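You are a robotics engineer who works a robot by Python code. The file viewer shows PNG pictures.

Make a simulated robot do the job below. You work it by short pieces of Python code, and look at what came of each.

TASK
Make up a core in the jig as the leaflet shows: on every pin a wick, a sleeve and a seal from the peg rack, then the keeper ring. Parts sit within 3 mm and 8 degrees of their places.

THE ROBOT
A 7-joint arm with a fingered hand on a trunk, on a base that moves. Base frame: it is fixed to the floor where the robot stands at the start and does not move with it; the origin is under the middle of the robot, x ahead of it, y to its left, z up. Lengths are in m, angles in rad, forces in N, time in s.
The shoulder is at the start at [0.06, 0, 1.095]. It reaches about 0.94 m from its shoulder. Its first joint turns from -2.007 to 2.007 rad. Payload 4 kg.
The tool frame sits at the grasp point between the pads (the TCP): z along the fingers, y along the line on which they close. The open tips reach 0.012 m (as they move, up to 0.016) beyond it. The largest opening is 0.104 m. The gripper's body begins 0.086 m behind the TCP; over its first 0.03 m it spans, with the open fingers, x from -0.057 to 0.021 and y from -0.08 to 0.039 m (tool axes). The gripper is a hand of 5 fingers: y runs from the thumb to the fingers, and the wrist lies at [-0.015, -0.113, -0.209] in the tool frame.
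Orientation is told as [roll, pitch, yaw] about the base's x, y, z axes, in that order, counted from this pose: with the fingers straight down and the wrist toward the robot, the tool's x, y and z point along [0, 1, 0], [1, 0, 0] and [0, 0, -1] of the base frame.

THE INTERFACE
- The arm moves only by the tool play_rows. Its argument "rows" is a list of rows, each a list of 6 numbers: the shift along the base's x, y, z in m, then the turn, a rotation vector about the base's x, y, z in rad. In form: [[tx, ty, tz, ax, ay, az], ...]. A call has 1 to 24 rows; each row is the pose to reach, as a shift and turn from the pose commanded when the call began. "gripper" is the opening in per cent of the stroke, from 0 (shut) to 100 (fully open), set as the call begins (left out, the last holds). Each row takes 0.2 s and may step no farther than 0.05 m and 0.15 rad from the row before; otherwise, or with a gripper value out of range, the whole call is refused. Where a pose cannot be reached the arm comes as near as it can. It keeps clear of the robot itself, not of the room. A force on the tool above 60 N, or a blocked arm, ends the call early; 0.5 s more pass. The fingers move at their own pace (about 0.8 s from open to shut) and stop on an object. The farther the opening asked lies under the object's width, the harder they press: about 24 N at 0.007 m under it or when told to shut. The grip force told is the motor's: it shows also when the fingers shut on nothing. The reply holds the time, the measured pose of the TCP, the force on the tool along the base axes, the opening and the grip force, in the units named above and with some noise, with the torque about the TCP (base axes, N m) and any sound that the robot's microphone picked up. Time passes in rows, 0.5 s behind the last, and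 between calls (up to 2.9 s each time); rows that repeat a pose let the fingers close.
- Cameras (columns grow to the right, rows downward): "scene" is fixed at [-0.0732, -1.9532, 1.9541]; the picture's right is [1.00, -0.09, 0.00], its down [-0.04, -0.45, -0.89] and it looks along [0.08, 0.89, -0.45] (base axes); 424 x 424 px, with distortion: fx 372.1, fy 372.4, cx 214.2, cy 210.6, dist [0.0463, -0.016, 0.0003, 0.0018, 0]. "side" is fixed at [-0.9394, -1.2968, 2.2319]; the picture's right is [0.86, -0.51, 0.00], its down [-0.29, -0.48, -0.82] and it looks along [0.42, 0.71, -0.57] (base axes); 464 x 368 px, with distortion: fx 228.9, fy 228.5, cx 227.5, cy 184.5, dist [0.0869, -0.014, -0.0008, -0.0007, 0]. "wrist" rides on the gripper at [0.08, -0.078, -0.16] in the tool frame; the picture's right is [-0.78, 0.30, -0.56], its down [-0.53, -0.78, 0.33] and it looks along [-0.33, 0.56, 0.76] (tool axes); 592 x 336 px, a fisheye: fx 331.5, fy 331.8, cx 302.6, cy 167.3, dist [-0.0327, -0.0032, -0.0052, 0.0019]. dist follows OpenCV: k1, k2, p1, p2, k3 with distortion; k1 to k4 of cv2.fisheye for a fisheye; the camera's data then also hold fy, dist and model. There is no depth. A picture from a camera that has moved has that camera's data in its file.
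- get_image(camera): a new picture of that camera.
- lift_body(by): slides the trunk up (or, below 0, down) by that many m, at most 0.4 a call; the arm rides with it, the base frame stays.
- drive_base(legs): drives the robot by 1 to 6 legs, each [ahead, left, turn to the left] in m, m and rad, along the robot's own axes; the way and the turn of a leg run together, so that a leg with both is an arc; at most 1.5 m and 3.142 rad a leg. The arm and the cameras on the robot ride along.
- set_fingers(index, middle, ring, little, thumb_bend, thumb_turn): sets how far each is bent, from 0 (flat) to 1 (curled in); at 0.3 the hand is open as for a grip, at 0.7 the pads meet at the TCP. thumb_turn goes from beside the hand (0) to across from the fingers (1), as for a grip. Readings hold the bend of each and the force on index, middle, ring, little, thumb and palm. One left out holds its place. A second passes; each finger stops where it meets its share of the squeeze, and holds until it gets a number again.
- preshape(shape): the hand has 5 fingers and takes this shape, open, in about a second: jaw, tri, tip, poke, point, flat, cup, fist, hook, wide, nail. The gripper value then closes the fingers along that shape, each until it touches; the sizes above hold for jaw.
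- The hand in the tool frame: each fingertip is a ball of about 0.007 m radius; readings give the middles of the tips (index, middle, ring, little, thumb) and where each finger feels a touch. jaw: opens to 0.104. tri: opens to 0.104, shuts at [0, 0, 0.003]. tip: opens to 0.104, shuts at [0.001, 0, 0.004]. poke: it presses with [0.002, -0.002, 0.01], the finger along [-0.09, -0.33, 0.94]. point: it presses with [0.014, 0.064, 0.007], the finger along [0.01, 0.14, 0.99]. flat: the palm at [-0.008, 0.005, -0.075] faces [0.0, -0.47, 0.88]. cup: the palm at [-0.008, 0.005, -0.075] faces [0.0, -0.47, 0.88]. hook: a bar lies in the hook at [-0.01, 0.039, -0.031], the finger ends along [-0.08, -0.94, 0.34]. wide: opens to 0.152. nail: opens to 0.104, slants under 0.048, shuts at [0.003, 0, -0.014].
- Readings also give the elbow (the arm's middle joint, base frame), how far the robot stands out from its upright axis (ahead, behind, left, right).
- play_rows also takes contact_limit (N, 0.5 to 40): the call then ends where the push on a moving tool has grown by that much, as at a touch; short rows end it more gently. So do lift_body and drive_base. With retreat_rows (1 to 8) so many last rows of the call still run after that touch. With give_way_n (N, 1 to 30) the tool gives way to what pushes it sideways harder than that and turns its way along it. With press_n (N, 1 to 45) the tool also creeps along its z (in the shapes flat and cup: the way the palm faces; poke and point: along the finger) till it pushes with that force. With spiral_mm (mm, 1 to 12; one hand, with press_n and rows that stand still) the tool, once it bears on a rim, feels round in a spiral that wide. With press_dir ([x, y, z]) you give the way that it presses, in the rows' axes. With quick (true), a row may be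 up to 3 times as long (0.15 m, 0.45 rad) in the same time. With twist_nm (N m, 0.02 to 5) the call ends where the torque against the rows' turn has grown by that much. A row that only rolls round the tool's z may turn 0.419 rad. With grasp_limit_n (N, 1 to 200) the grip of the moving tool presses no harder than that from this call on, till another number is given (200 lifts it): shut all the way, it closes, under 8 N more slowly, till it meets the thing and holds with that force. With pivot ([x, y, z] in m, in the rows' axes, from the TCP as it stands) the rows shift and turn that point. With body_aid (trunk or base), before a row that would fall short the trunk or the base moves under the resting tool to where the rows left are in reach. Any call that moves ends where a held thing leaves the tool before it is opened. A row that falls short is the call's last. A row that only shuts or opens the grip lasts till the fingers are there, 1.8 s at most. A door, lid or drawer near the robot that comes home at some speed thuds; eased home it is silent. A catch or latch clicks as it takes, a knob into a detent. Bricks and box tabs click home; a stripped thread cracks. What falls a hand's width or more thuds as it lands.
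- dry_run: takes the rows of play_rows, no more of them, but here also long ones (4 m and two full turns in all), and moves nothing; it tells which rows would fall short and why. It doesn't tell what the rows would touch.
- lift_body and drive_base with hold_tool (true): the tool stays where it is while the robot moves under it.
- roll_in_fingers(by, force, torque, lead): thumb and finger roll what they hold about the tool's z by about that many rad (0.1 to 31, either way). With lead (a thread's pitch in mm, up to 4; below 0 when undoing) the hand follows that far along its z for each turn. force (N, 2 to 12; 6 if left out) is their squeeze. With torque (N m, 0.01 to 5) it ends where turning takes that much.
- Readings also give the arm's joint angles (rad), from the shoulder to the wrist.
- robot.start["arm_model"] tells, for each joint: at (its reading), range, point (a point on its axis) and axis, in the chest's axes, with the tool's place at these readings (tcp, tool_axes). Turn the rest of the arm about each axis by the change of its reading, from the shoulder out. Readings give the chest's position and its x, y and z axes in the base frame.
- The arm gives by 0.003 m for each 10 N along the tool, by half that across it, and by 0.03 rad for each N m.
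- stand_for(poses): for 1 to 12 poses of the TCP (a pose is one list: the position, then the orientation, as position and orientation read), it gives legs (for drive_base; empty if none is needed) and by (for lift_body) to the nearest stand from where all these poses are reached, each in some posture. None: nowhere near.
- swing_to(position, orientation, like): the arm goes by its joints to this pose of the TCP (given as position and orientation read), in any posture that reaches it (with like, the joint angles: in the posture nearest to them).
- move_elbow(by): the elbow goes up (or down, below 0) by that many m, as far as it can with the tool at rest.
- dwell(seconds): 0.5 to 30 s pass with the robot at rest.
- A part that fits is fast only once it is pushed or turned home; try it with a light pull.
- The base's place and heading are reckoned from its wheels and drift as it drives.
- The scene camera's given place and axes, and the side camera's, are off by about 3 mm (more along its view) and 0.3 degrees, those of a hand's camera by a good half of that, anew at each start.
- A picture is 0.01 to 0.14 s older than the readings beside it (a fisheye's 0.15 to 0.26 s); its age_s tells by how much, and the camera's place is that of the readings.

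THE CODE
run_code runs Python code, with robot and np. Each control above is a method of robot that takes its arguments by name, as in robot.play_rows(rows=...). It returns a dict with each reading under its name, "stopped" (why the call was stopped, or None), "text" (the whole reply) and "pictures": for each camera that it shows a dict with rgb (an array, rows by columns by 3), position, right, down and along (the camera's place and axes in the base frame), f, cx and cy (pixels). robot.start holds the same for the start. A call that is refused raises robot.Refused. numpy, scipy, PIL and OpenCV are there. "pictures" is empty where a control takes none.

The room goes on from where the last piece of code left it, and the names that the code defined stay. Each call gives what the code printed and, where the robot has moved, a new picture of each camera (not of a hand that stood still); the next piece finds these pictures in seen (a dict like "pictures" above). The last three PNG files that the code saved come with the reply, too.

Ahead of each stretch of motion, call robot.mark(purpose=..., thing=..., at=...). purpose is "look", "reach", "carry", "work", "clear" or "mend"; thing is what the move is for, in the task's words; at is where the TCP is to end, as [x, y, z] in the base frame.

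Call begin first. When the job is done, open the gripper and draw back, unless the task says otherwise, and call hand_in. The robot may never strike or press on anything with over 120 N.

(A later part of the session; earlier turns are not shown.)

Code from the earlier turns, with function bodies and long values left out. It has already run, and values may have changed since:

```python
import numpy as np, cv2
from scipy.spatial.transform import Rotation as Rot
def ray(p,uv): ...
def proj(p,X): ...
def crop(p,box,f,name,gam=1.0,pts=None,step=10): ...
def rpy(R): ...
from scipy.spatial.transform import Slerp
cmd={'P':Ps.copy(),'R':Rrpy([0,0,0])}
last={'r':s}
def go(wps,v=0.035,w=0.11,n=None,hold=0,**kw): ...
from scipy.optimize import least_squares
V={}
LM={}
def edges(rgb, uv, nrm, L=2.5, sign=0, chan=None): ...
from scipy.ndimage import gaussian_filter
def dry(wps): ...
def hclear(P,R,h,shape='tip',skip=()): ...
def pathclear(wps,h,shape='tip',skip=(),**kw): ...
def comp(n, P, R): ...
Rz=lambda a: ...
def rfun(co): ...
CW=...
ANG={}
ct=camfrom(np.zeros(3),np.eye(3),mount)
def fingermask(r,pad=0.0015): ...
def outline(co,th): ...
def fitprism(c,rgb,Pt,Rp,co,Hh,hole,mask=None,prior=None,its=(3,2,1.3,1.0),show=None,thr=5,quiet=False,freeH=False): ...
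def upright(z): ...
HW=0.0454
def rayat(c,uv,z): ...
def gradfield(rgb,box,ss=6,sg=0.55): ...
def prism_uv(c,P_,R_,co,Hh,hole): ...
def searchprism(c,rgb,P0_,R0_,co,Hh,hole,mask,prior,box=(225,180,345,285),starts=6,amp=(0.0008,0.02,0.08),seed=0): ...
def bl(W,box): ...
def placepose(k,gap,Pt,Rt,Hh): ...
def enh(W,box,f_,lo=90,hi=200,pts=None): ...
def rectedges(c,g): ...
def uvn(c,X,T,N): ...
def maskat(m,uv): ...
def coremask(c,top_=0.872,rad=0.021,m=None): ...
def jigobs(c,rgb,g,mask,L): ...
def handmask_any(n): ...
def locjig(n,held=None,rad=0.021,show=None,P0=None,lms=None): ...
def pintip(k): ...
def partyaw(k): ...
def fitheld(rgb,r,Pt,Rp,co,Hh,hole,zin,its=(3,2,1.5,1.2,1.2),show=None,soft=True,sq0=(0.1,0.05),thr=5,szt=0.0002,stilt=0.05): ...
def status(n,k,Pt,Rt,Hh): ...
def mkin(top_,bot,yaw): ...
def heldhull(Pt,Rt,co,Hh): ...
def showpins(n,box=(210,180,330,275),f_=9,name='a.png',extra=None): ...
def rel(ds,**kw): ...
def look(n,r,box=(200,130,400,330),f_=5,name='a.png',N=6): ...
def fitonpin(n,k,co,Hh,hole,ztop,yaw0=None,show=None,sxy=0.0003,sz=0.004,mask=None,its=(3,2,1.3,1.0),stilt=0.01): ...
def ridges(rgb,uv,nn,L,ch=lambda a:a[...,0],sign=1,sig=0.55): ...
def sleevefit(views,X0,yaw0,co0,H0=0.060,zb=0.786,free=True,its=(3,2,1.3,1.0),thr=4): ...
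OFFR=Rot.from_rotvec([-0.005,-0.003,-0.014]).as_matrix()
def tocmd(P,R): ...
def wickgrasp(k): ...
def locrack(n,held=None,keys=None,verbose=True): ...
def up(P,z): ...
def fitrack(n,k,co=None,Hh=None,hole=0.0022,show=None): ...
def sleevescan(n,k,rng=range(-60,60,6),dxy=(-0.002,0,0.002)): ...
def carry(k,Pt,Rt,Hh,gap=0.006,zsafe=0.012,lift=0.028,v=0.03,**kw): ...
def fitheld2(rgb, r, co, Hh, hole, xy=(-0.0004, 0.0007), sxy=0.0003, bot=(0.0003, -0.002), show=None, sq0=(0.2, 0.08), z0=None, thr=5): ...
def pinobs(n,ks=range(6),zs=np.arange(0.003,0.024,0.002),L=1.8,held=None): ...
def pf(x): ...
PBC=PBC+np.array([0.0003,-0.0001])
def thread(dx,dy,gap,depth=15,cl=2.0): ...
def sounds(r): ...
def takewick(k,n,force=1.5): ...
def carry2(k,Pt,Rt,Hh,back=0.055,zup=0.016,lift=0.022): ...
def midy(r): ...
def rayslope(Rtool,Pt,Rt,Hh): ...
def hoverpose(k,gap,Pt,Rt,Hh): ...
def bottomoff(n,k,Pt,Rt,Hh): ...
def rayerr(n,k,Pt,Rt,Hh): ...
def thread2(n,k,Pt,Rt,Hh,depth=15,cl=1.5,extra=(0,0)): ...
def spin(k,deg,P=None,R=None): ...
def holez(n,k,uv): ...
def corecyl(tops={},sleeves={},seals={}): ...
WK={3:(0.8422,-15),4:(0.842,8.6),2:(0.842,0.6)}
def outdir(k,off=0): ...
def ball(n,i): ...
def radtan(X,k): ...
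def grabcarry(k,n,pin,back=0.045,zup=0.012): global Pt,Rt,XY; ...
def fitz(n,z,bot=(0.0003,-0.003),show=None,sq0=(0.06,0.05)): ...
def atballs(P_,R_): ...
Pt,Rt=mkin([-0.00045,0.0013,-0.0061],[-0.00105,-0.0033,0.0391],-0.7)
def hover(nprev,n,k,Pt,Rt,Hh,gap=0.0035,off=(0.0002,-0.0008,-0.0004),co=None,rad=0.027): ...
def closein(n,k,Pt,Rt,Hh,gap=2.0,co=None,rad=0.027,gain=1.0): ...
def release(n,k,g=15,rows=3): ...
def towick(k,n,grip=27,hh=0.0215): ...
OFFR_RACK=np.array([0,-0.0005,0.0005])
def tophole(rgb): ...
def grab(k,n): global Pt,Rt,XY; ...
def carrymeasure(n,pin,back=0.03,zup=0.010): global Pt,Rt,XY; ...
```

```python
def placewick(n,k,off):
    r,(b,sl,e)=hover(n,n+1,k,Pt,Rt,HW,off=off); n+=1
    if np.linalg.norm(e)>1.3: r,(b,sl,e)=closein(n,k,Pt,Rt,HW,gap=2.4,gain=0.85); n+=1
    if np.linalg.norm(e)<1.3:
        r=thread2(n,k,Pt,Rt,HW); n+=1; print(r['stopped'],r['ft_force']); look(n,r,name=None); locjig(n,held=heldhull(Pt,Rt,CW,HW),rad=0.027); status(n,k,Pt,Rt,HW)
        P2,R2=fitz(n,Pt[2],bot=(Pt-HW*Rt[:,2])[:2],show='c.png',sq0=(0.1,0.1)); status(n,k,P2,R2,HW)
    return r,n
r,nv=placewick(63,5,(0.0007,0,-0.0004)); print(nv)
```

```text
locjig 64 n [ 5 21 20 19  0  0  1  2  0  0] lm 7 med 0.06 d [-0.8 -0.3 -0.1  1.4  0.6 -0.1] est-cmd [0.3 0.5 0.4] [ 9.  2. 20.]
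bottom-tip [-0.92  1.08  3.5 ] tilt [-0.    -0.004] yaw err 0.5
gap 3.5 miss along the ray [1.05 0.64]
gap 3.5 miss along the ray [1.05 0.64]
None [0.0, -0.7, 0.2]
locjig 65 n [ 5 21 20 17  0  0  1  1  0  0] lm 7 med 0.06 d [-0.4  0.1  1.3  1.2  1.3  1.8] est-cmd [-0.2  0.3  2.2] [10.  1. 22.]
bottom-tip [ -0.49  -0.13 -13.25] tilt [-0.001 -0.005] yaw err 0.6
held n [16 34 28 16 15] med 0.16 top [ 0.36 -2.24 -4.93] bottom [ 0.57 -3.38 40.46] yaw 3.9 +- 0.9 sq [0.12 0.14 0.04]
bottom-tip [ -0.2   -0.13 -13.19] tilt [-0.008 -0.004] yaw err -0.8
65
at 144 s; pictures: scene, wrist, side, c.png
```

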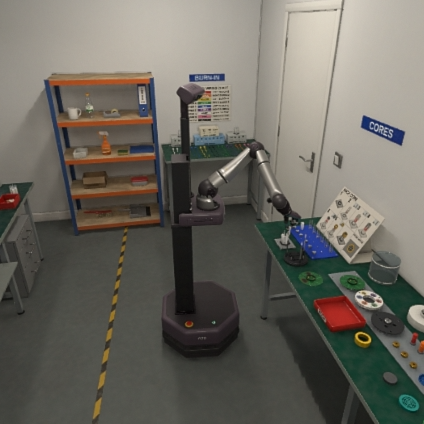

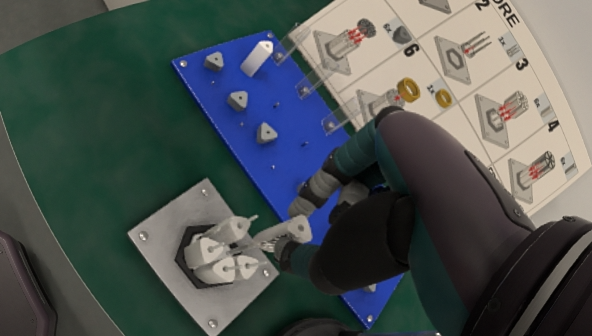

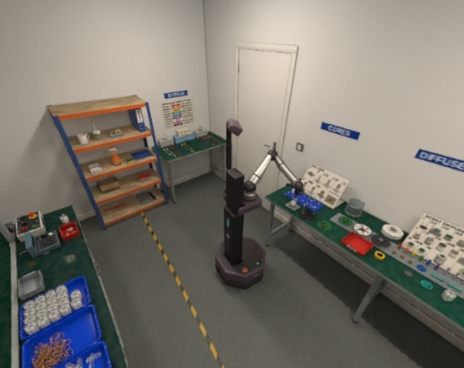

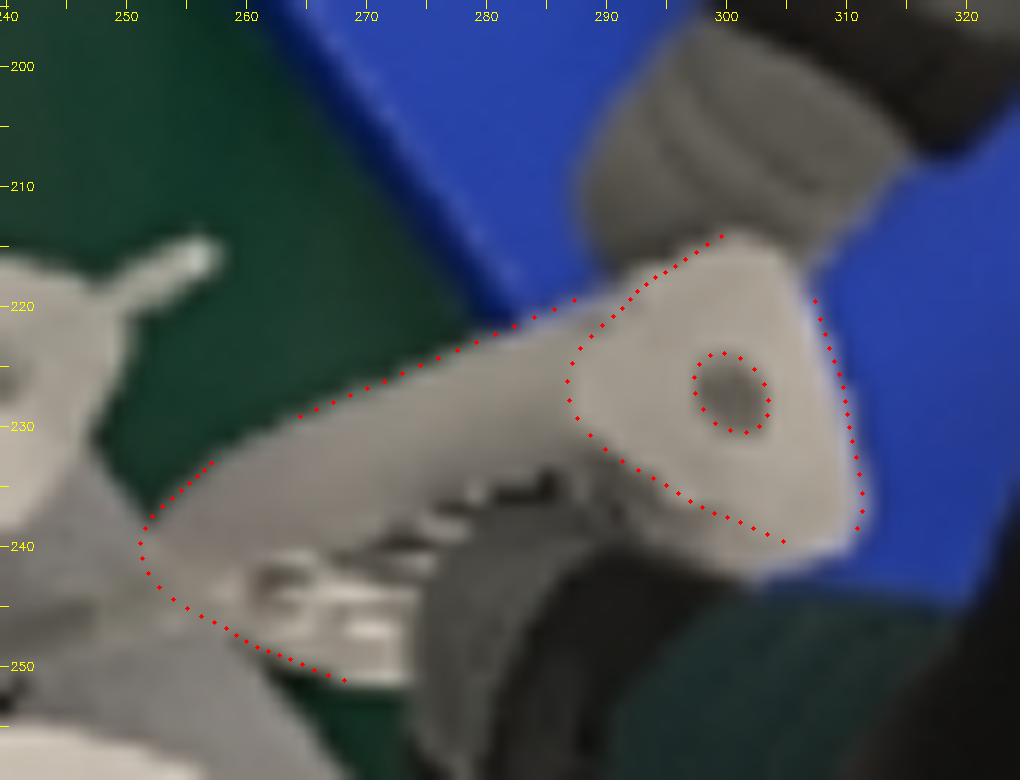

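```python
r=release(66,5,g=27,rows=2)
for k_ in (0,2,3,4): fitonpin(66,k_,CW,HW,0.0022,0.8425,yaw0=partyaw(k_)+WK[k_][1])
```

```text
[[-0.0002, 0.0217, 0.0042], [-0.0093, -0.0036, -0.0471], [-0.0244, -0.0071, -0.0559], [-0.0363, -0.0079, -0.0617], [0.0005, -0.0225, 0.0037]] [0.0, 0.0, 0.0, 0.1, 0.1, 0.0] []
locjig 66 n [ 5 21 20 15  0  0  1  1  0  0] lm 7 med 0.07 d [-0.3  0.1 -0.3  1.3  0.5  0.9] est-cmd [-0.2  0.3  0.4] [10.  0. 21.]
n [29 30  8 11 14] med px 0.2 bias [ 0.01 -0.27] H 45.4 sd [ 0.27  0.08  0.54  5.14  5.61 15.1 ]
pin 5 top z 0.841 dxy [0.05 0.03] yaw err -9.1 tilt [0.017 0.053]
n [37 21  8 31 15] med px 0.17 bias [ 0.12 -0.07] H 45.4 sd [ 0.65  0.07  1.3   2.95  4.85 15.35]
pin 0 top z 0.8423 dxy [-0.51 -0.46] yaw err 15.8 tilt [ 0.015 -0.003]
n [36 22 21 34 15] med px 0.15 bias [0.  0.1] H 45.4 sd [ 0.26  0.05  0.71  2.32  2.36 10.1 ]
pin 2 top z 0.8436 dxy [ 0.02 -0.25] yaw err 3.2 tilt [-0.015  0.001]
n [23 34 26 40 15] med px 0.16 bias [-0.02  0.04] H 45.4 sd [ 0.27  0.1   0.71  2.33  2.6  10.26]
pin 3 top z 0.8431 dxy [0.12 0.3 ] yaw err -12.2 tilt [-0.006 -0.013]
n [36 21  7 38 15] med px 0.15 bias [ 0.17 -0.15] H 45.4 sd [ 0.28  0.11  0.64  2.62  4.46 12.68]
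pin 4 top z 0.8418 dxy [-0.02  0.42] yaw err 7.5 tilt [ 0.019 -0.006]
at 146 s; pictures: scene, wrist, side, a.png, b.png
```

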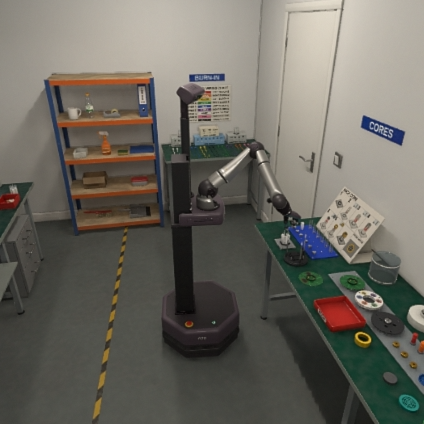

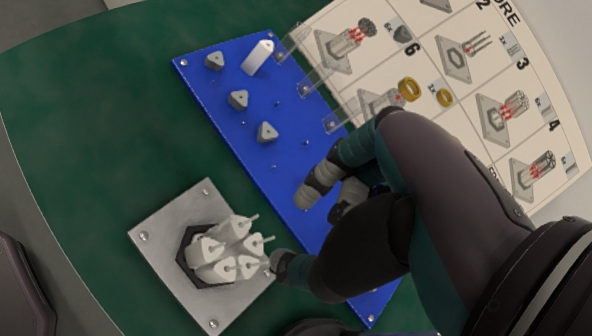

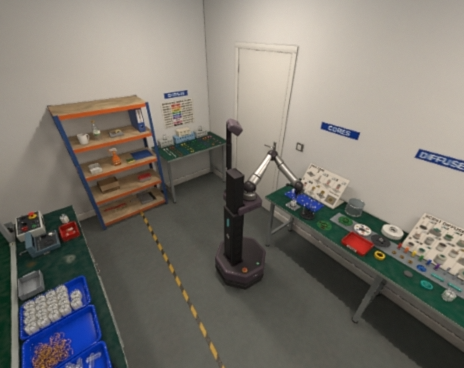

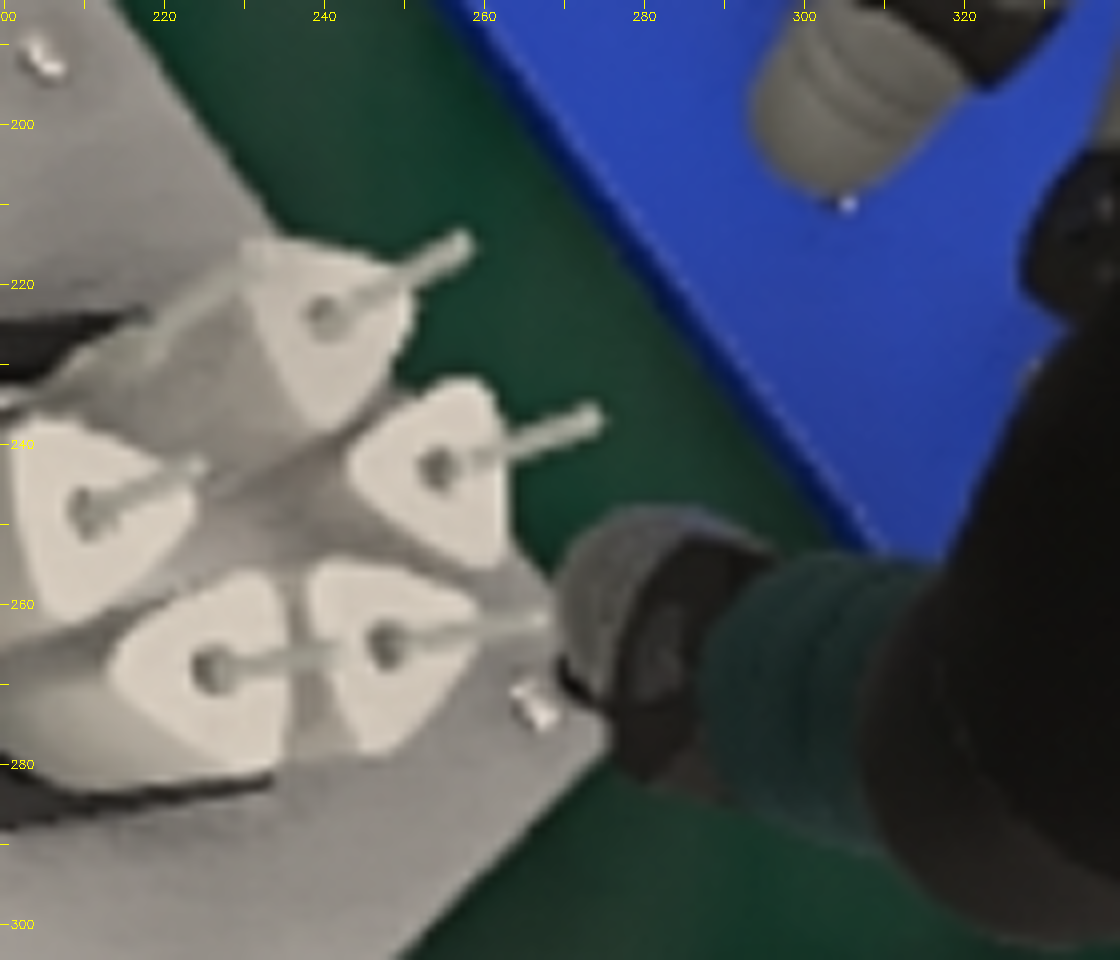

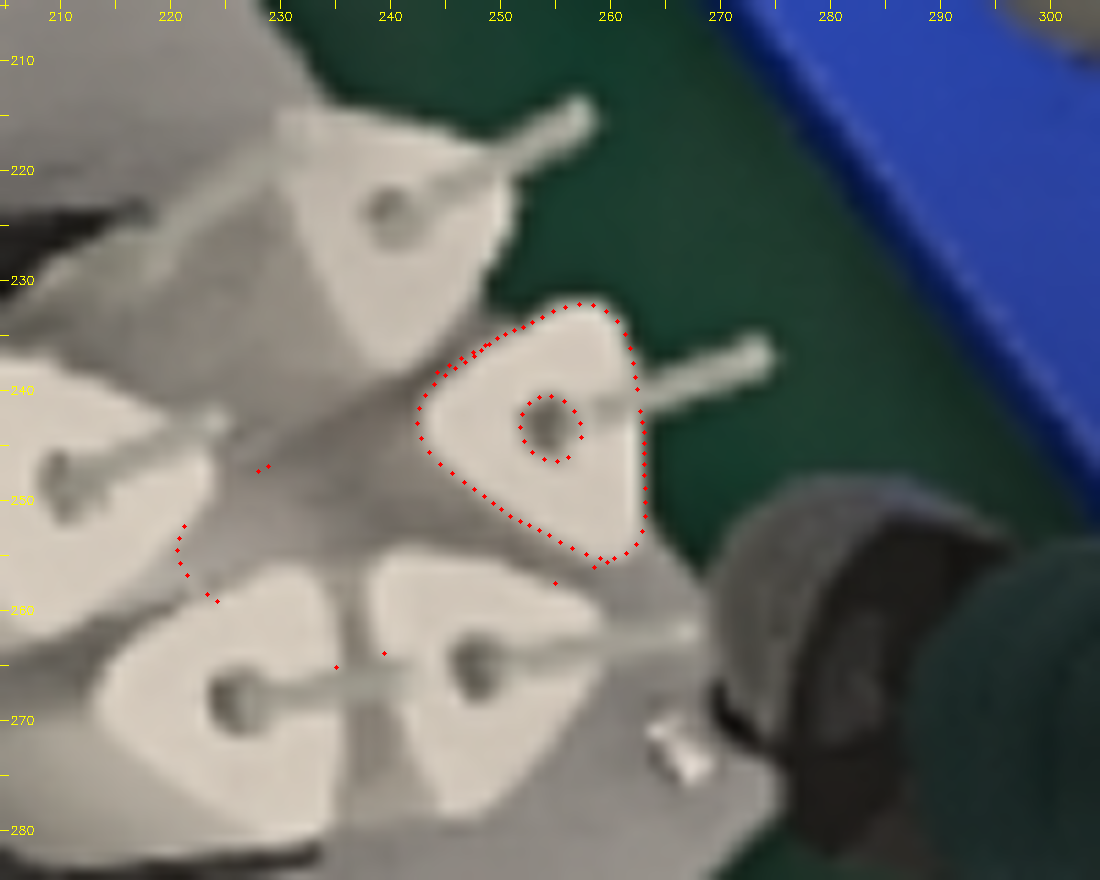

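```python
WK[5]=(0.8425,-9); corecyl(WK)
OFFR_RACK=np.array([0.0008,-0.0008,0.0005])
r=towick('w0',67)
if r is not None: r=grab('w0',67)
```

```text
(7.4, 'g0b', 'f2', 41, 42)
every row is in reach
None 0.0255 [[-0.0002, 0.0217, 0.0042], [-0.0093, -0.0036, -0.0471], [-0.0244, -0.0071, -0.0559], [-0.0363, -0.0079, -0.0617], [0.0005, -0.0225, 0.0037]] []
loc 67 [ 0.2  0.5 -1.2 -0.9  0.5 -1.1] {'s0': [-0.1, -0.0], 's1': [-0.0, -0.1], 'w0': [0.0, -0.1], 'rFL': [0.0, 0.1], 'rBL': [0.1, 0.2]} sd [0.17 0.14 0.32 2.47 2.29 1.46]
bad [] est-cmd [ 0.3  0.5 -0.6] [ 1. -3. 13.]
n [24 31 24 27 15] med px 0.15 bias [ 0.17 -0.06] H 45.4 sd [0.08 0.05 0.1  1.59 2.17 9.46]
w0 d [-0.12  0.05  0.02] ang 21.6 was 22.81814727123846
None
grip 0.0142 [1.6, 0.1, 0.0, 0.0, 1.7, 0.0] [[-0.0002, 0.0129, 0.0039], [-0.009, -0.0034, -0.0489], [-0.0249, -0.0065, -0.058], [-0.0361, -0.0082, -0.0636], [0.0002, -0.0137, 0.0033]] [[0.0001, 0.0084, 0.0043], None, None, None, [0.0005, -0.0083, 0.0033]]
loc 68 [-0.5  0.8 -0.9 -1.   0.7 -1.4] {'s0': [-0.2, -0.0], 's1': [0.1, -0.0], 'rFL': [0.0, -0.0], 'rBL': [0.0, 0.1]} sd [0.15 0.15 0.35 2.81 2.51 1.44]
bad [] est-cmd [-1.3  1.  -1.7] [ 2.  0. 12.]
expected in hand [-0.8  -0.7  -4.63] [-0.9  -1.96 40.76]
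held n [15 32 27 16 15] med 0.14 top [-1.19 -0.05 -4.77] bottom [-0.54 -1.91 40.59] yaw 0.8 +- 0.7 sq [0.06 0.1  0.06]
[-1.0704 -0.3911]
at 151 s; pictures: scene, wrist, side, b.png, c.png
```

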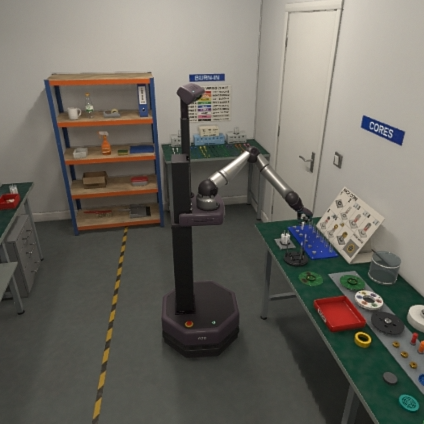

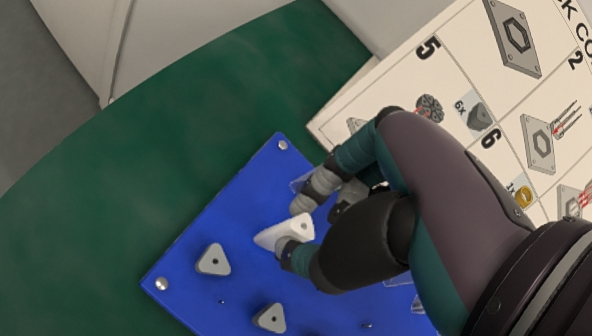

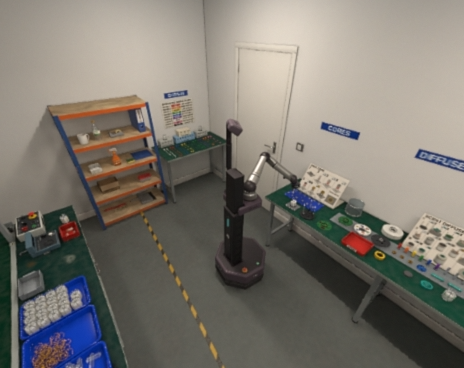

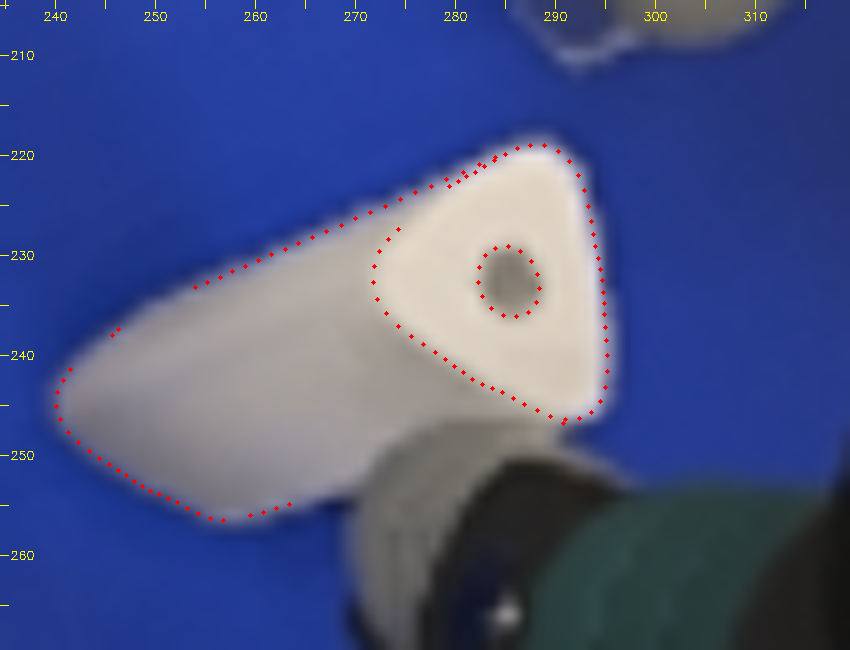

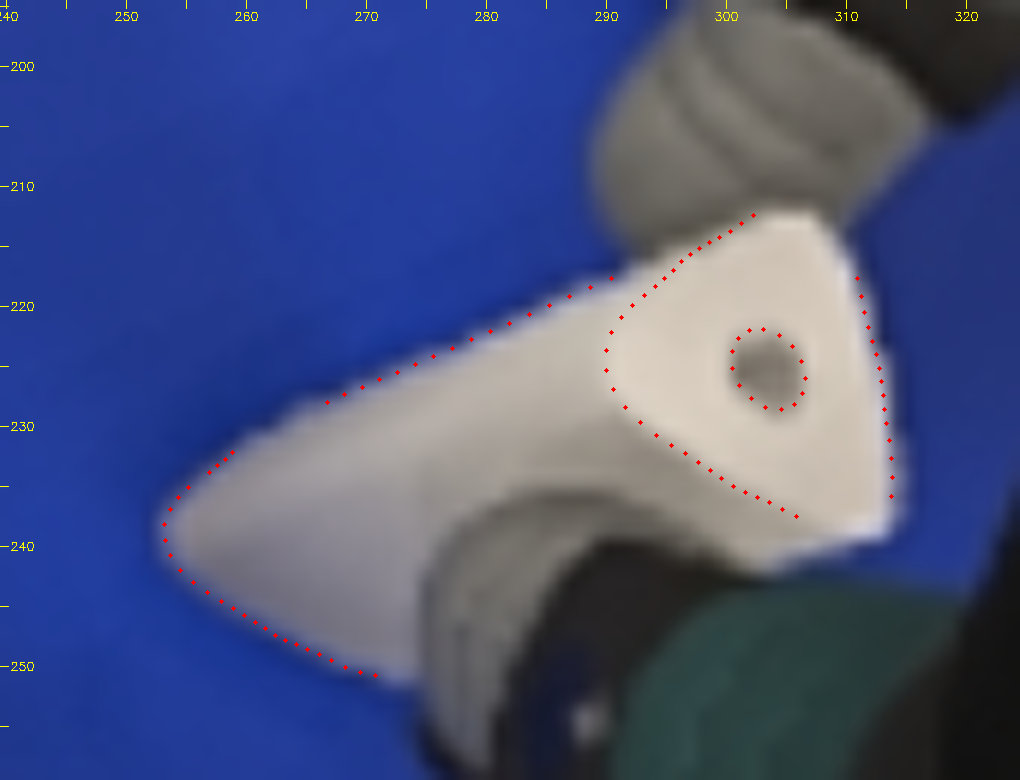

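```python
r=carrymeasure(68,1)
if abs(r['opening']-0.012)<0.004 and np.linalg.norm(atballs(Pt,Rt)-XY)<0.001:
    r,nv=placewick(69,1,(0.0001,-0.0003,-0.0004)); print(nv)
```

```text
(12.9, 'g0b', 'f2', 0, 39) [ 0.5212 -0.0956  0.9231]
every row is in reach
None 0.0132 [1.3, 0.0, 0.0, 0.0, 1.2, 0.0] [] mid [ 0.  -0.4  3.6] [ 0.7 -0.7  3.8]
locjig 69 n [ 8 21 11  0  0  0  1  1  0  0] lm 6 med 0.07 d [-0.3 -0.6  0.4  0.8 -0.7  0.5] est-cmd [ 0.1  0.8 -1.5] [ 5.  2. 14.]
held n [17 33 26 15 15] med 0.14 top [-0.73  0.05 -5.19] bottom [ 0.22 -1.53 40.17] yaw -0.7 +- 0.7 sq [0.11 0.15 0.08]
at balls [-0.5475 -0.2555] was [-1.0704 -0.3911]
bottom-tip [22.91 21.51 11.96] tilt [-0.002 -0.009] yaw err -1.5
locjig 70 n [ 6 21 18 13  0  0  2  1  0  0] lm 6 med 0.07 d [-1.1 -0.6  0.   2.6  1.5  2.1] est-cmd [-0.4  0.5  0.3] [ 5.  5. 17.]
bottom-tip [-2.48  0.5   3.38] tilt [ 0.002 -0.001] yaw err 0.2
gap 3.38 miss along the ray [-0.46  0.23]
gap 3.38 miss along the ray [-0.46  0.23]
None [0.5, 0.6, -0.4]
locjig 71 n [ 6 21 18 12  0  0  2  1  0  0] lm 6 med 0.1 d [-0.2 -0.4  1.9  1.8  1.7  1.5] est-cmd [-0.4  0.3  1.1] [ 5.  6. 17.]
bottom-tip [ -0.07  -0.23 -14.14] tilt [0.003 0.   ] yaw err 0.2
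held n [17 33 19 15 15] med 0.19 top [-0.68 -0.   -5.24] bottom [-0.24 -0.28 40.15] yaw -0.3 +- 0.9 sq [0.13 0.26 0.09]
bottom-tip [  1.2    0.16 -14.08] tilt [-0.026 -0.008] yaw err 0.6
71
at 157 s; pictures: scene, wrist, side, c.png
```

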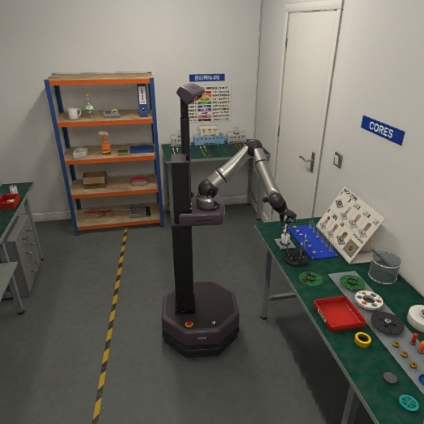

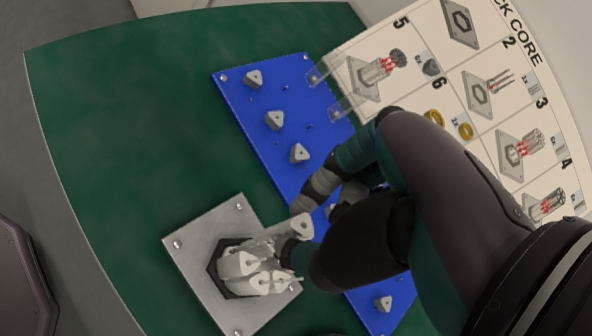

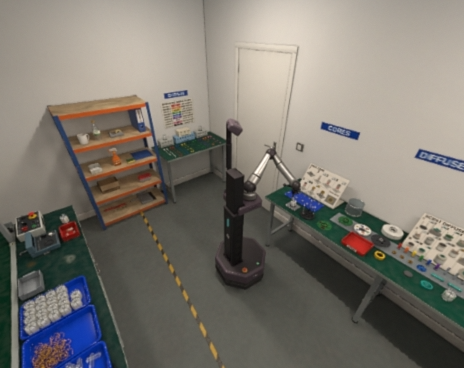

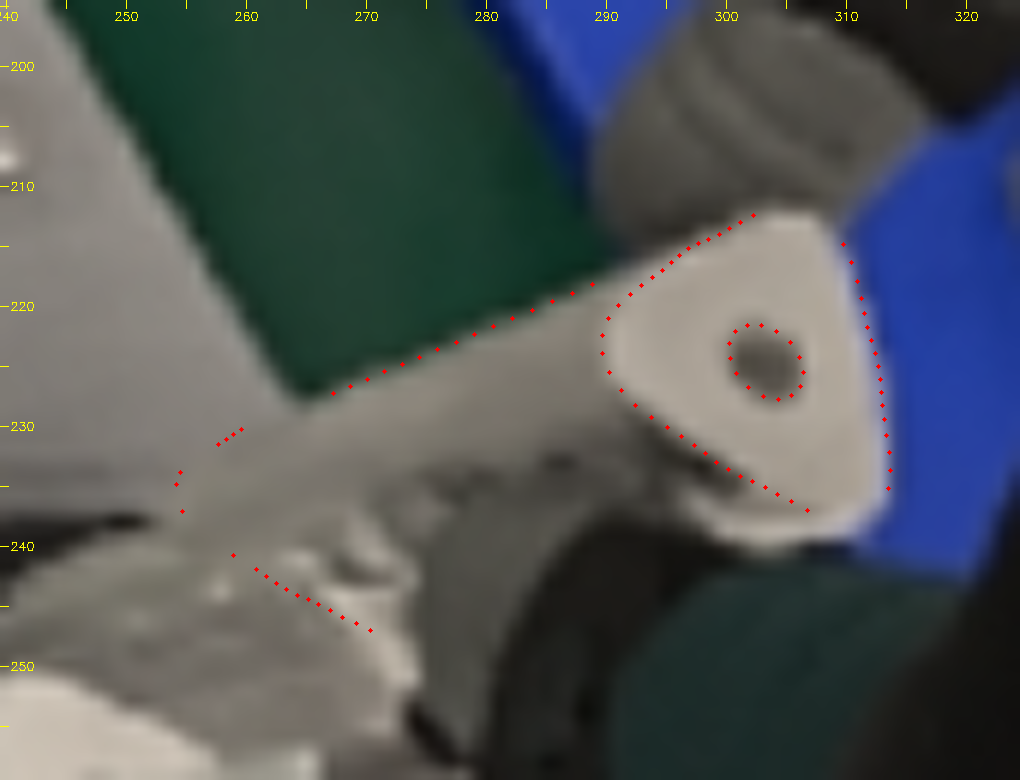

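```python
def fittop(n,k,co,z,y0,hole=0.0022,mask=None,sz=0.001,sxy=0.0005,thr=4,its=(2.5,1.8,1.2,1.0),sign=-1):
    c=V[n]['c']; rgb=V[n]['W']['rgb']; m=fingermask(V[n]['r'],0.0008) if mask is None else mask.copy(); m=m.copy()
    for j in range(6):
        u=proj(c,[np.r_[pintip(j)[:2],z+0.001],pintip(j)+[0,0,0.001]]); cv2.line(m,tuple((u[0]*16).astype(int)),tuple((u[1]*16).astype(int)),1,5,8,4)
    th=np.radians(np.arange(0,360,5.)); p,t,n3=outline(co,th); x=np.array([0,0,0,np.radians(y0),0.]); X0=np.r_[pintip(k)[:2],z]
    mod=lambda x:p@Rz(np.radians(partyaw(k))+x[3]).T+X0+x[:3]
    for Ls in its:
        R_=Rz(np.radians(partyaw(k))+x[3]); uv,nn=uvn(c,mod(x),t@R_.T,n3@R_.T); e,st=edges(rgb,uv,nn,Ls,sign); ok=(st>thr)&(maskat(m,uv)!=1)&(maskat(m,uv+nn)!=1); wt=np.clip(st/15,0.3,1)
        if ok.sum()<12: return None
        f=lambda x:np.r_[((((proj(c,mod(x))-e)*nn).sum(1)+x[4])*wt)[ok]/0.25,x[:2]/sxy,x[2]/sz,x[4]/0.12]
        so=least_squares(f,x,x_scale=[1e-3]*3+[.02,.2],loss='soft_l1'); x=so.x
    sd=np.sqrt(np.diag(np.linalg.inv(so.jac.T@so.jac)))
    return dict(yaw=np.degrees(x[3]),sd=np.degrees(sd[3]),d=x[:3]*1e3,n=int(ok.sum()),med=np.median(np.abs(so.fun))*.25,pts=proj(c,mod(x))[ok],X=X0+x[:3])
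def allwicks(n,ks=range(6),name='b.png',scan=(-12,0,12),upd=True,half=(55,45),f_=10):
    pts=[];out={}
    for k in ks:
        rs=[q for q in (fittop(n,k,CW,0.8423,WK[k][1]+d_) for d_ in scan) if q]
        if not rs: print(k,'hidden'); continue
        q=max(rs,key=lambda q:q['n']-100*q['med']); out[k]=q; pts.append(q['pts']); print('wick',k,'yaw %.1f +- %.1f'%(q['yaw'],q['sd']),'d',np.round(q['d'],1),'n',q['n'],'med %.2f'%q['med'])
        if upd and q['n']>=30: WK[k]=(0.8423,q['yaw'])
    u=proj(V[n]['c'],np.r_[PBC,0.8423])[0].round().astype(int)
    if name: crop(V[n]['W']['rgb'],(u[0]-half[0],max(u[1]-half[1],0),u[0]+half[0],min(u[1]+half[1],336)),f_,name,pts=np.vstack(pts) if pts else None)
    return out
for n_ in(54,60,66): print(n_); _=allwicks(n_,[k_ for k_ in (0,2,3,4,5) if not(n_==54 and k_ in(0,5)) and not(n_==60 and k_==5)],name=None,upd=False)
robot.mark(purpose='clear',thing='wick',at=[float(x) for x in cmd['P']])
r=rel([(0,0,0)]*2,gripper=58,quiet=True); print(r['fingertips'],sounds(r)); look(72,r,name=None); locjig(72,rad=0.027)
WK[1]=(0.8423,0); _=allwicks(72)
```

```text
54
wick 2 yaw 2.6 +- 0.7 d [ 0.2 -0.2  0.4] n 48 med 0.10
wick 3 yaw -12.5 +- 1.5 d [ 0.4  0.1 -0.8] n 26 med 0.19
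wick 4 yaw 9.8 +- 1.1 d [-0.3  0.2 -0.8] n 38 med 0.11
60
wick 0 yaw 16.9 +- 0.7 d [-0.6 -0.3 -0.1] n 57 med 0.12
wick 2 yaw 3.0 +- 0.6 d [ 0.5 -0.   0.2] n 60 med 0.10
wick 3 yaw -10.2 +- 1.5 d [ 0.5  0.2 -0.3] n 12 med 0.15
4 hidden
66
wick 0 yaw 15.7 +- 0.8 d [-0.4 -0.5 -0.1] n 53 med 0.13
wick 2 yaw 2.4 +- 0.6 d [ 0.2 -0.3  0.7] n 63 med 0.12
wick 3 yaw -11.6 +- 0.7 d [0.3 0.2 0.3] n 62 med 0.16
wick 4 yaw 7.7 +- 0.6 d [-0.   0.4 -0.2] n 57 med 0.10
wick 5 yaw -8.1 +- 0.7 d [-0.3  0.1 -0.6] n 63 med 0.12
[[0.0013, 0.0371, 0.0041], [-0.0086, -0.0033, -0.0479], [-0.0253, -0.0069, -0.0566], [-0.0369, -0.0081, -0.0625], [0.0, -0.0398, 0.0024]] []
locjig 72 n [ 6 21 18  4  0  0  1  1  0  0] lm 5 med 0.08 d [-0.1 -0.4  0.4  0.7  0.7  1. ] est-cmd [-0.4  0.4 -0.5] [ 4.  4. 16.]
wick 0 yaw 16.1 +- 0.8 d [-0.4 -0.3 -0.1] n 49 med 0.13
wick 1 yaw 11.1 +- 0.6 d [-0.  -0.7  0.1] n 62 med 0.12
wick 2 yaw 2.2 +- 0.6 d [-0.  -0.2  0.7] n 63 med 0.10
wick 3 yaw -10.8 +- 0.8 d [0.2 0.3 0.6] n 36 med 0.06
wick 4 yaw 4.4 +- 2.0 d [-0.1  0.2 -0.4] n 18 med 0.14
wick 5 yaw -6.4 +- 0.9 d [-0.1  0.2 -0.6] n 52 med 0.19
at 159 s; pictures: scene, wrist, side, b.png
```

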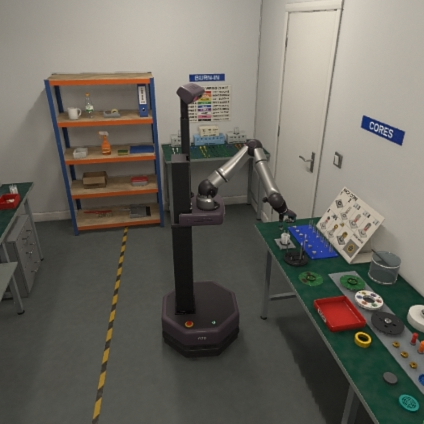

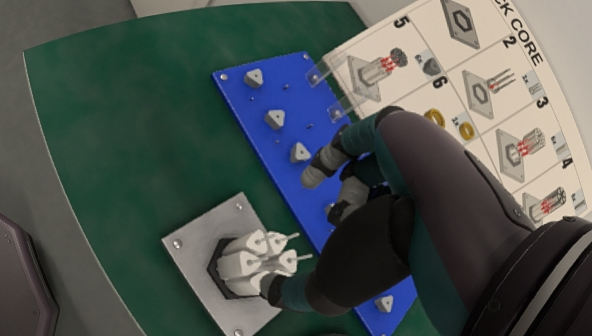

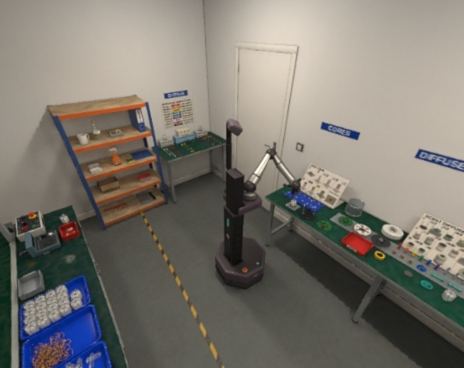

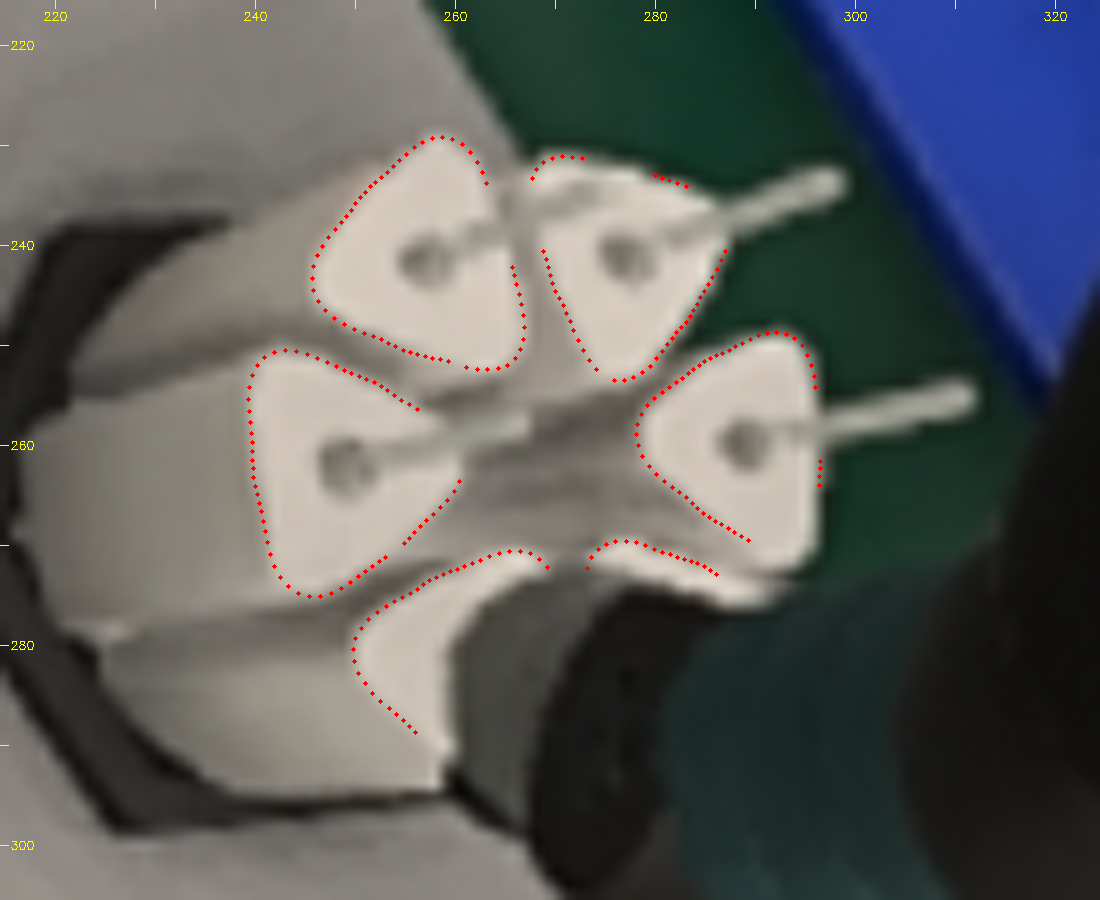

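```python
RP=0.01705
WK.update({0:(0.8423,16),1:(0.8423,11),2:(0.8423,2.4),3:(0.8423,-11.5),4:(0.8423,8),5:(0.8423,-7.5)}); corecyl(WK)
RT=V[72]['R'].copy(); TIPS={0:np.array([0.0007,0.0373,0.0041]),4:np.array([0,-0.0395,0.0026])}; ZB=0.8400
def wickdist(X,k,ye=None,co=None):
    p=outline(CW if co is None else co,np.radians(np.arange(0,360,1.)))[0]@Rz(np.radians(partyaw(k)+(WK[k][1] if ye is None else ye))).T+pintip(k); return np.hypot(*(p-X)[:,:2].T).min()-0.007
def touchpose(k,dig,gap,s_,z=None,R=None):
    R=RT if R is None else R; X=pintip(k)+0.0139*outdir(k)+s_*outdir(k,90); X[2]=z or ZB
    for _ in range(3): X=X+(gap-wickdist(X,k))*outdir(k)
    return X-R@TIPS[dig],R
for k_,dg in((1,0),(0,0),(5,0),(4,4),(3,4)):
    P_,R_=touchpose(k_,dg,-0.001,0); print(k_,np.round(P_,4),hclear(P_,R_,0.0384,'tip',skip=['W%d%s'%(k_,c_) for c_ in('','a','b','c')])[:4])
print(np.degrees(rpy(RT)))
crop(V[72]['W']['rgb'],(280,120,420,260),7,'a.png',pts=proj(ct,np.array([[-0.008,0.022,-0.037],[-0.027,0.022,-0.037],[-0.0086,-0.0033,-0.0479],[0.0013,0.0371,0.0041],[-0.008,0.022,-0.0265]])))
```

```text
1 [ 0.4679 -0.1273  0.8429] [(2.5, 'pin2', 'curl'), (4.0, 'pin3', 'curl'), (4.0, 'pin4', 'curl'), (4.2, 'pin1', 'curl')]
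0 [ 0.4956 -0.1391  0.8429] [(2.9, 'pin5', 'curl'), (3.1, 'pin0', 'curl'), (4.8, 'pint0', 'f1'), (5.3, 'pin4', 'curl')]
5 [ 0.4988 -0.169   0.8429] [(3.0, 'pint5', 'f1'), (3.6, 'pin5', 'f2'), (9.8, 'W0a', 'f1'), (10.4, 'W0', 'f1')]
4 [ 0.5354 -0.1396  0.8439] [(2.2, 'pint4', 't1'), (3.3, 'pin4', 't1'), (8.1, 'W5c', 't1'), (10.1, 'W3c', 't1')]
3 [ 0.5079 -0.1277  0.8439] [(1.6, 'pint3', 't1'), (2.7, 'pin3', 't1'), (5.6, 'pin0', 'curl'), (6.9, 'pin5', 'curl')]
[-1.1915 -1.885  37.4234]
at 159 s; pictures: a.png
```

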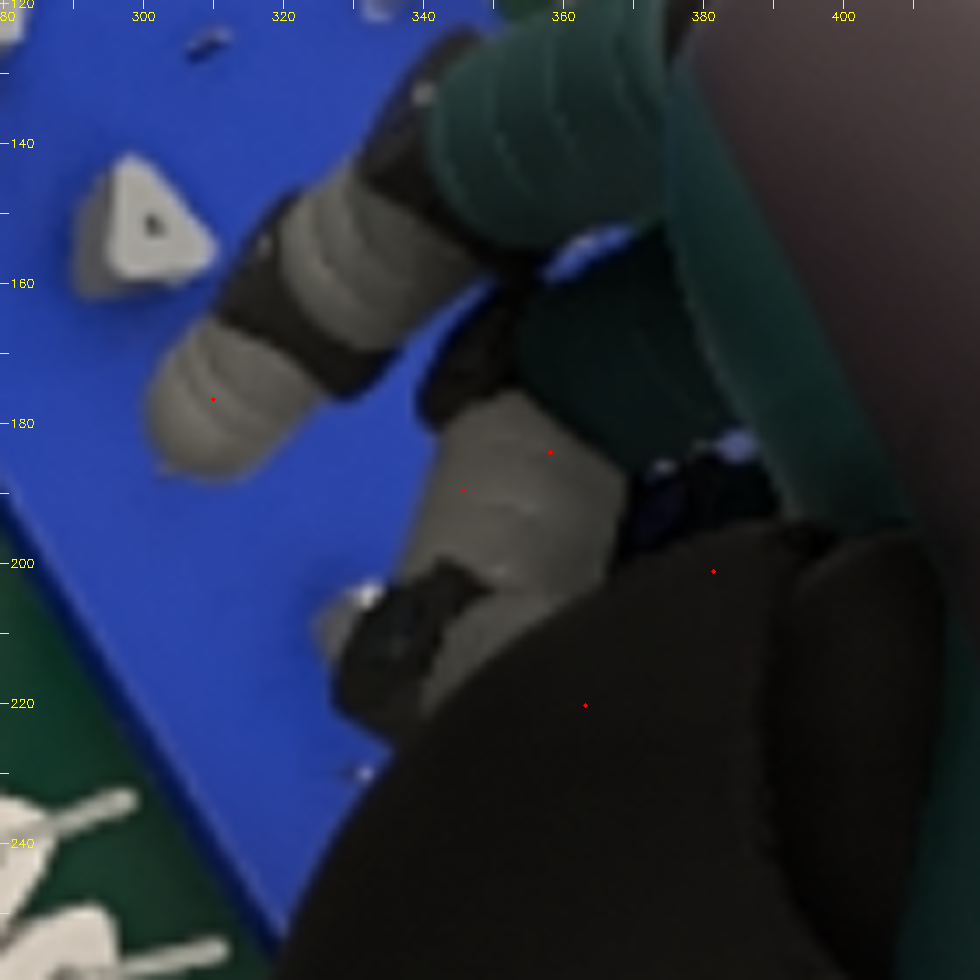

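```python
def onx(uv,x):
    d=np.ravel(ray(ct,uv)); return ct['position']+d*(x-ct['position'][0])/d[0]
for nm,uv,xs in(('idx DIP',(317,155),(0.007,0.009)),('idx PIP',(340,133),(0.010,0.013)),('mid DIP',(336,210),(-0.0025,-0.0005)),('mid PIP',(347,170),(-0.001,0.001)),('mid DIP c',(342,213),(-0.0085,)),('mid PIP c',(355,176),(-0.0085,))):
    print(nm,[np.round(onx(uv,x_)*1e3,1) for x_ in xs])
print(r['bend'])
```

```text
idx DIP [array([ 7. , 46.3, -6.8]), array([  9. ,  42.9, -11. ])]
idx PIP [array([ 10. ,  49. , -32.4]), array([ 13. ,  43.5, -37.9])]
mid DIP [array([ -2.5,   3.9, -31.3]), array([ -0.5,   1.9, -34.4])]
mid PIP [array([ -1. ,  28.7, -33.1]), array([  1. ,  26. , -36.3])]
mid DIP c [array([ -8.5,   6.1, -28.5])]
mid PIP c [array([ -8.5,  30.1, -31.3])]
[0.47, 0.93, 0.95, 0.96, 0.47, 1.0]
at 159 s; pictures: none, as the robot has not moved
```

```python
P_,R_=touchpose(1,0,0.002,0.0007)
robot.mark(purpose='reach',thing='wick',at=[float(x) for x in P_])
r=robot.set_fingers(middle=0.12,ring=0.12,little=0.12); print(r['fingertips'],r['bend'])
ft=np.array(r['fingertips'])
if ft[1,1]>0.07:
    Pc,Rc=comp(72,P_,R_)
    r=go([(Pc+0.004*outdir(1)+[0,0,0.044],Rc),(Pc+0.003*outdir(1)+[0,0,0.012],Rc),(Pc,Rc)],v=0.012,hold=2,contact_limit=3,quiet=True); print(r['stopped'],r['fingertips'],r['finger forces'])
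    look(73,r,name=None); locjig(73,rad=0.027); print(radtan(ball(73,0),1),wickdist(ball(73,0),1)); _=allwicks(73,upd=False,half=(60,55),f_=9)
```

```text
[[0.0013, 0.0371, 0.0041], [-0.0093, -0.0033, -0.0449], [-0.0245, -0.0066, -0.0525], [-0.0366, -0.0079, -0.0596], [0.0, -0.0398, 0.0024]] [0.47, 0.92, 0.94, 0.94, 0.45, 1.0]
at 160 s; pictures: scene, wrist, side
```

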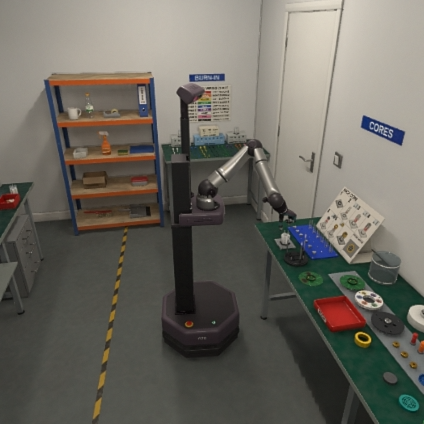

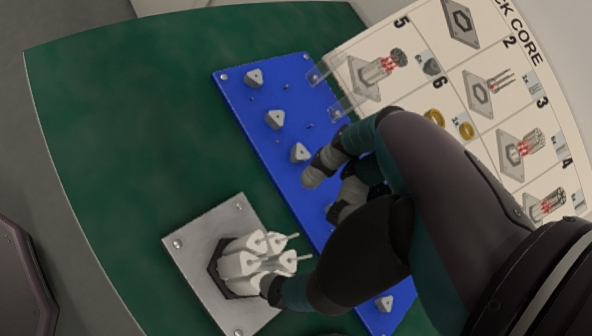

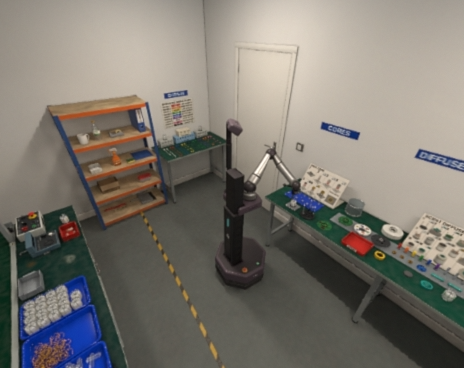

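```python
Pc,Rc=comp(72,P_,R_); print(r['text'][:300])
r=go([(Pc+0.004*outdir(1)+[0,0,0.050],Rc)],n=4,hold=1,grasp_limit_n=200,quiet=True); print(r['fingertips'],r['bend'],r['finger forces'])
```

```text
time_s: 160.1
position: [0.4993, -0.1151, 0.8937]
orientation: [-0.021, -0.034, 0.653]
ft_force: [-0.3, 0.5, -0.5]
mean force: [0.16, -0.08, -0.06]
torque: [-0.02, -0.02, -0.04]
opening: 0.0602
finger_force: 0.1
shape: fingers
bend: [0.47, 0.92, 0.94, 0.94, 0.45, 1.0]
finger forces: [0.0, 0.0, 0.0, 
[[-0.0003, 0.0373, 0.0044], [-0.0097, 0.0234, -0.0119], [-0.0274, 0.0174, -0.0198], [-0.0388, 0.0108, -0.0312], [0.0, -0.0379, 0.0029]] [0.46, 0.68, 0.72, 0.75, 0.48, 1.0] [0.0, 0.0, 0.0, 0.2, 0.0, 0.1]
at 162 s; pictures: scene, wrist, side
```

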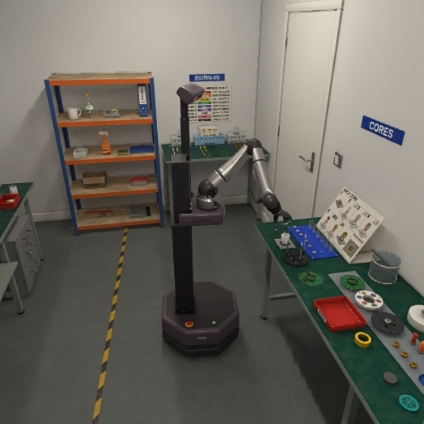

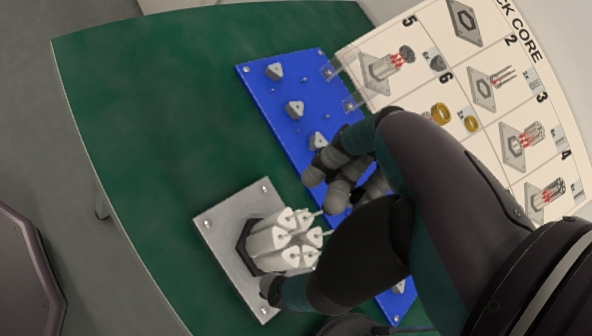

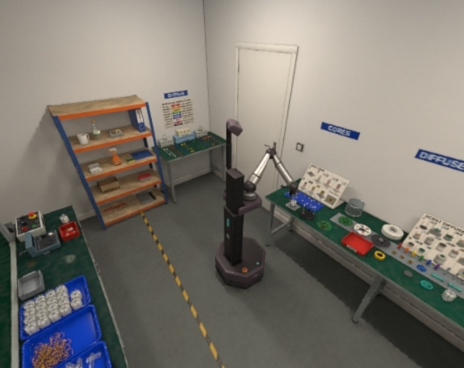

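```python
r=robot.set_fingers(middle=0.12,ring=0.12,little=0.12); print(r['fingertips'],r['bend'])
ft=np.array(r['fingertips'])
if ft[1:4,1].min()>0.07:
    TIPS[0]=0.5*TIPS[0]+0.5*ft[0]; TIPS[4]=0.3*TIPS[4]+0.7*ft[4]; P_,R_=touchpose(1,0,0.002,0.0007); Pc,Rc=comp(72,P_,R_)
    r=go([(Pc+0.003*outdir(1)+[0,0,0.012],Rc),(Pc,Rc)],v=0.012,hold=2,contact_limit=3,quiet=True); print(r['stopped'],r['fingertips'],r['finger forces'])
    look(73,r,name=None); locjig(73,rad=0.027); print(radtan(ball(73,0),1),wickdist(ball(73,0),1)); _=allwicks(73,upd=False,half=(60,55),f_=9)
```

```text
[[-0.0004, 0.0371, 0.0032], [-0.0117, 0.0612, -0.0029], [-0.0295, 0.0517, -0.0078], [-0.043, 0.0395, -0.0219], [0.0008, -0.0399, 0.0032]] [0.47, 0.3, 0.38, 0.5, 0.46, 0.99]
at 163 s; pictures: scene, wrist, side
```

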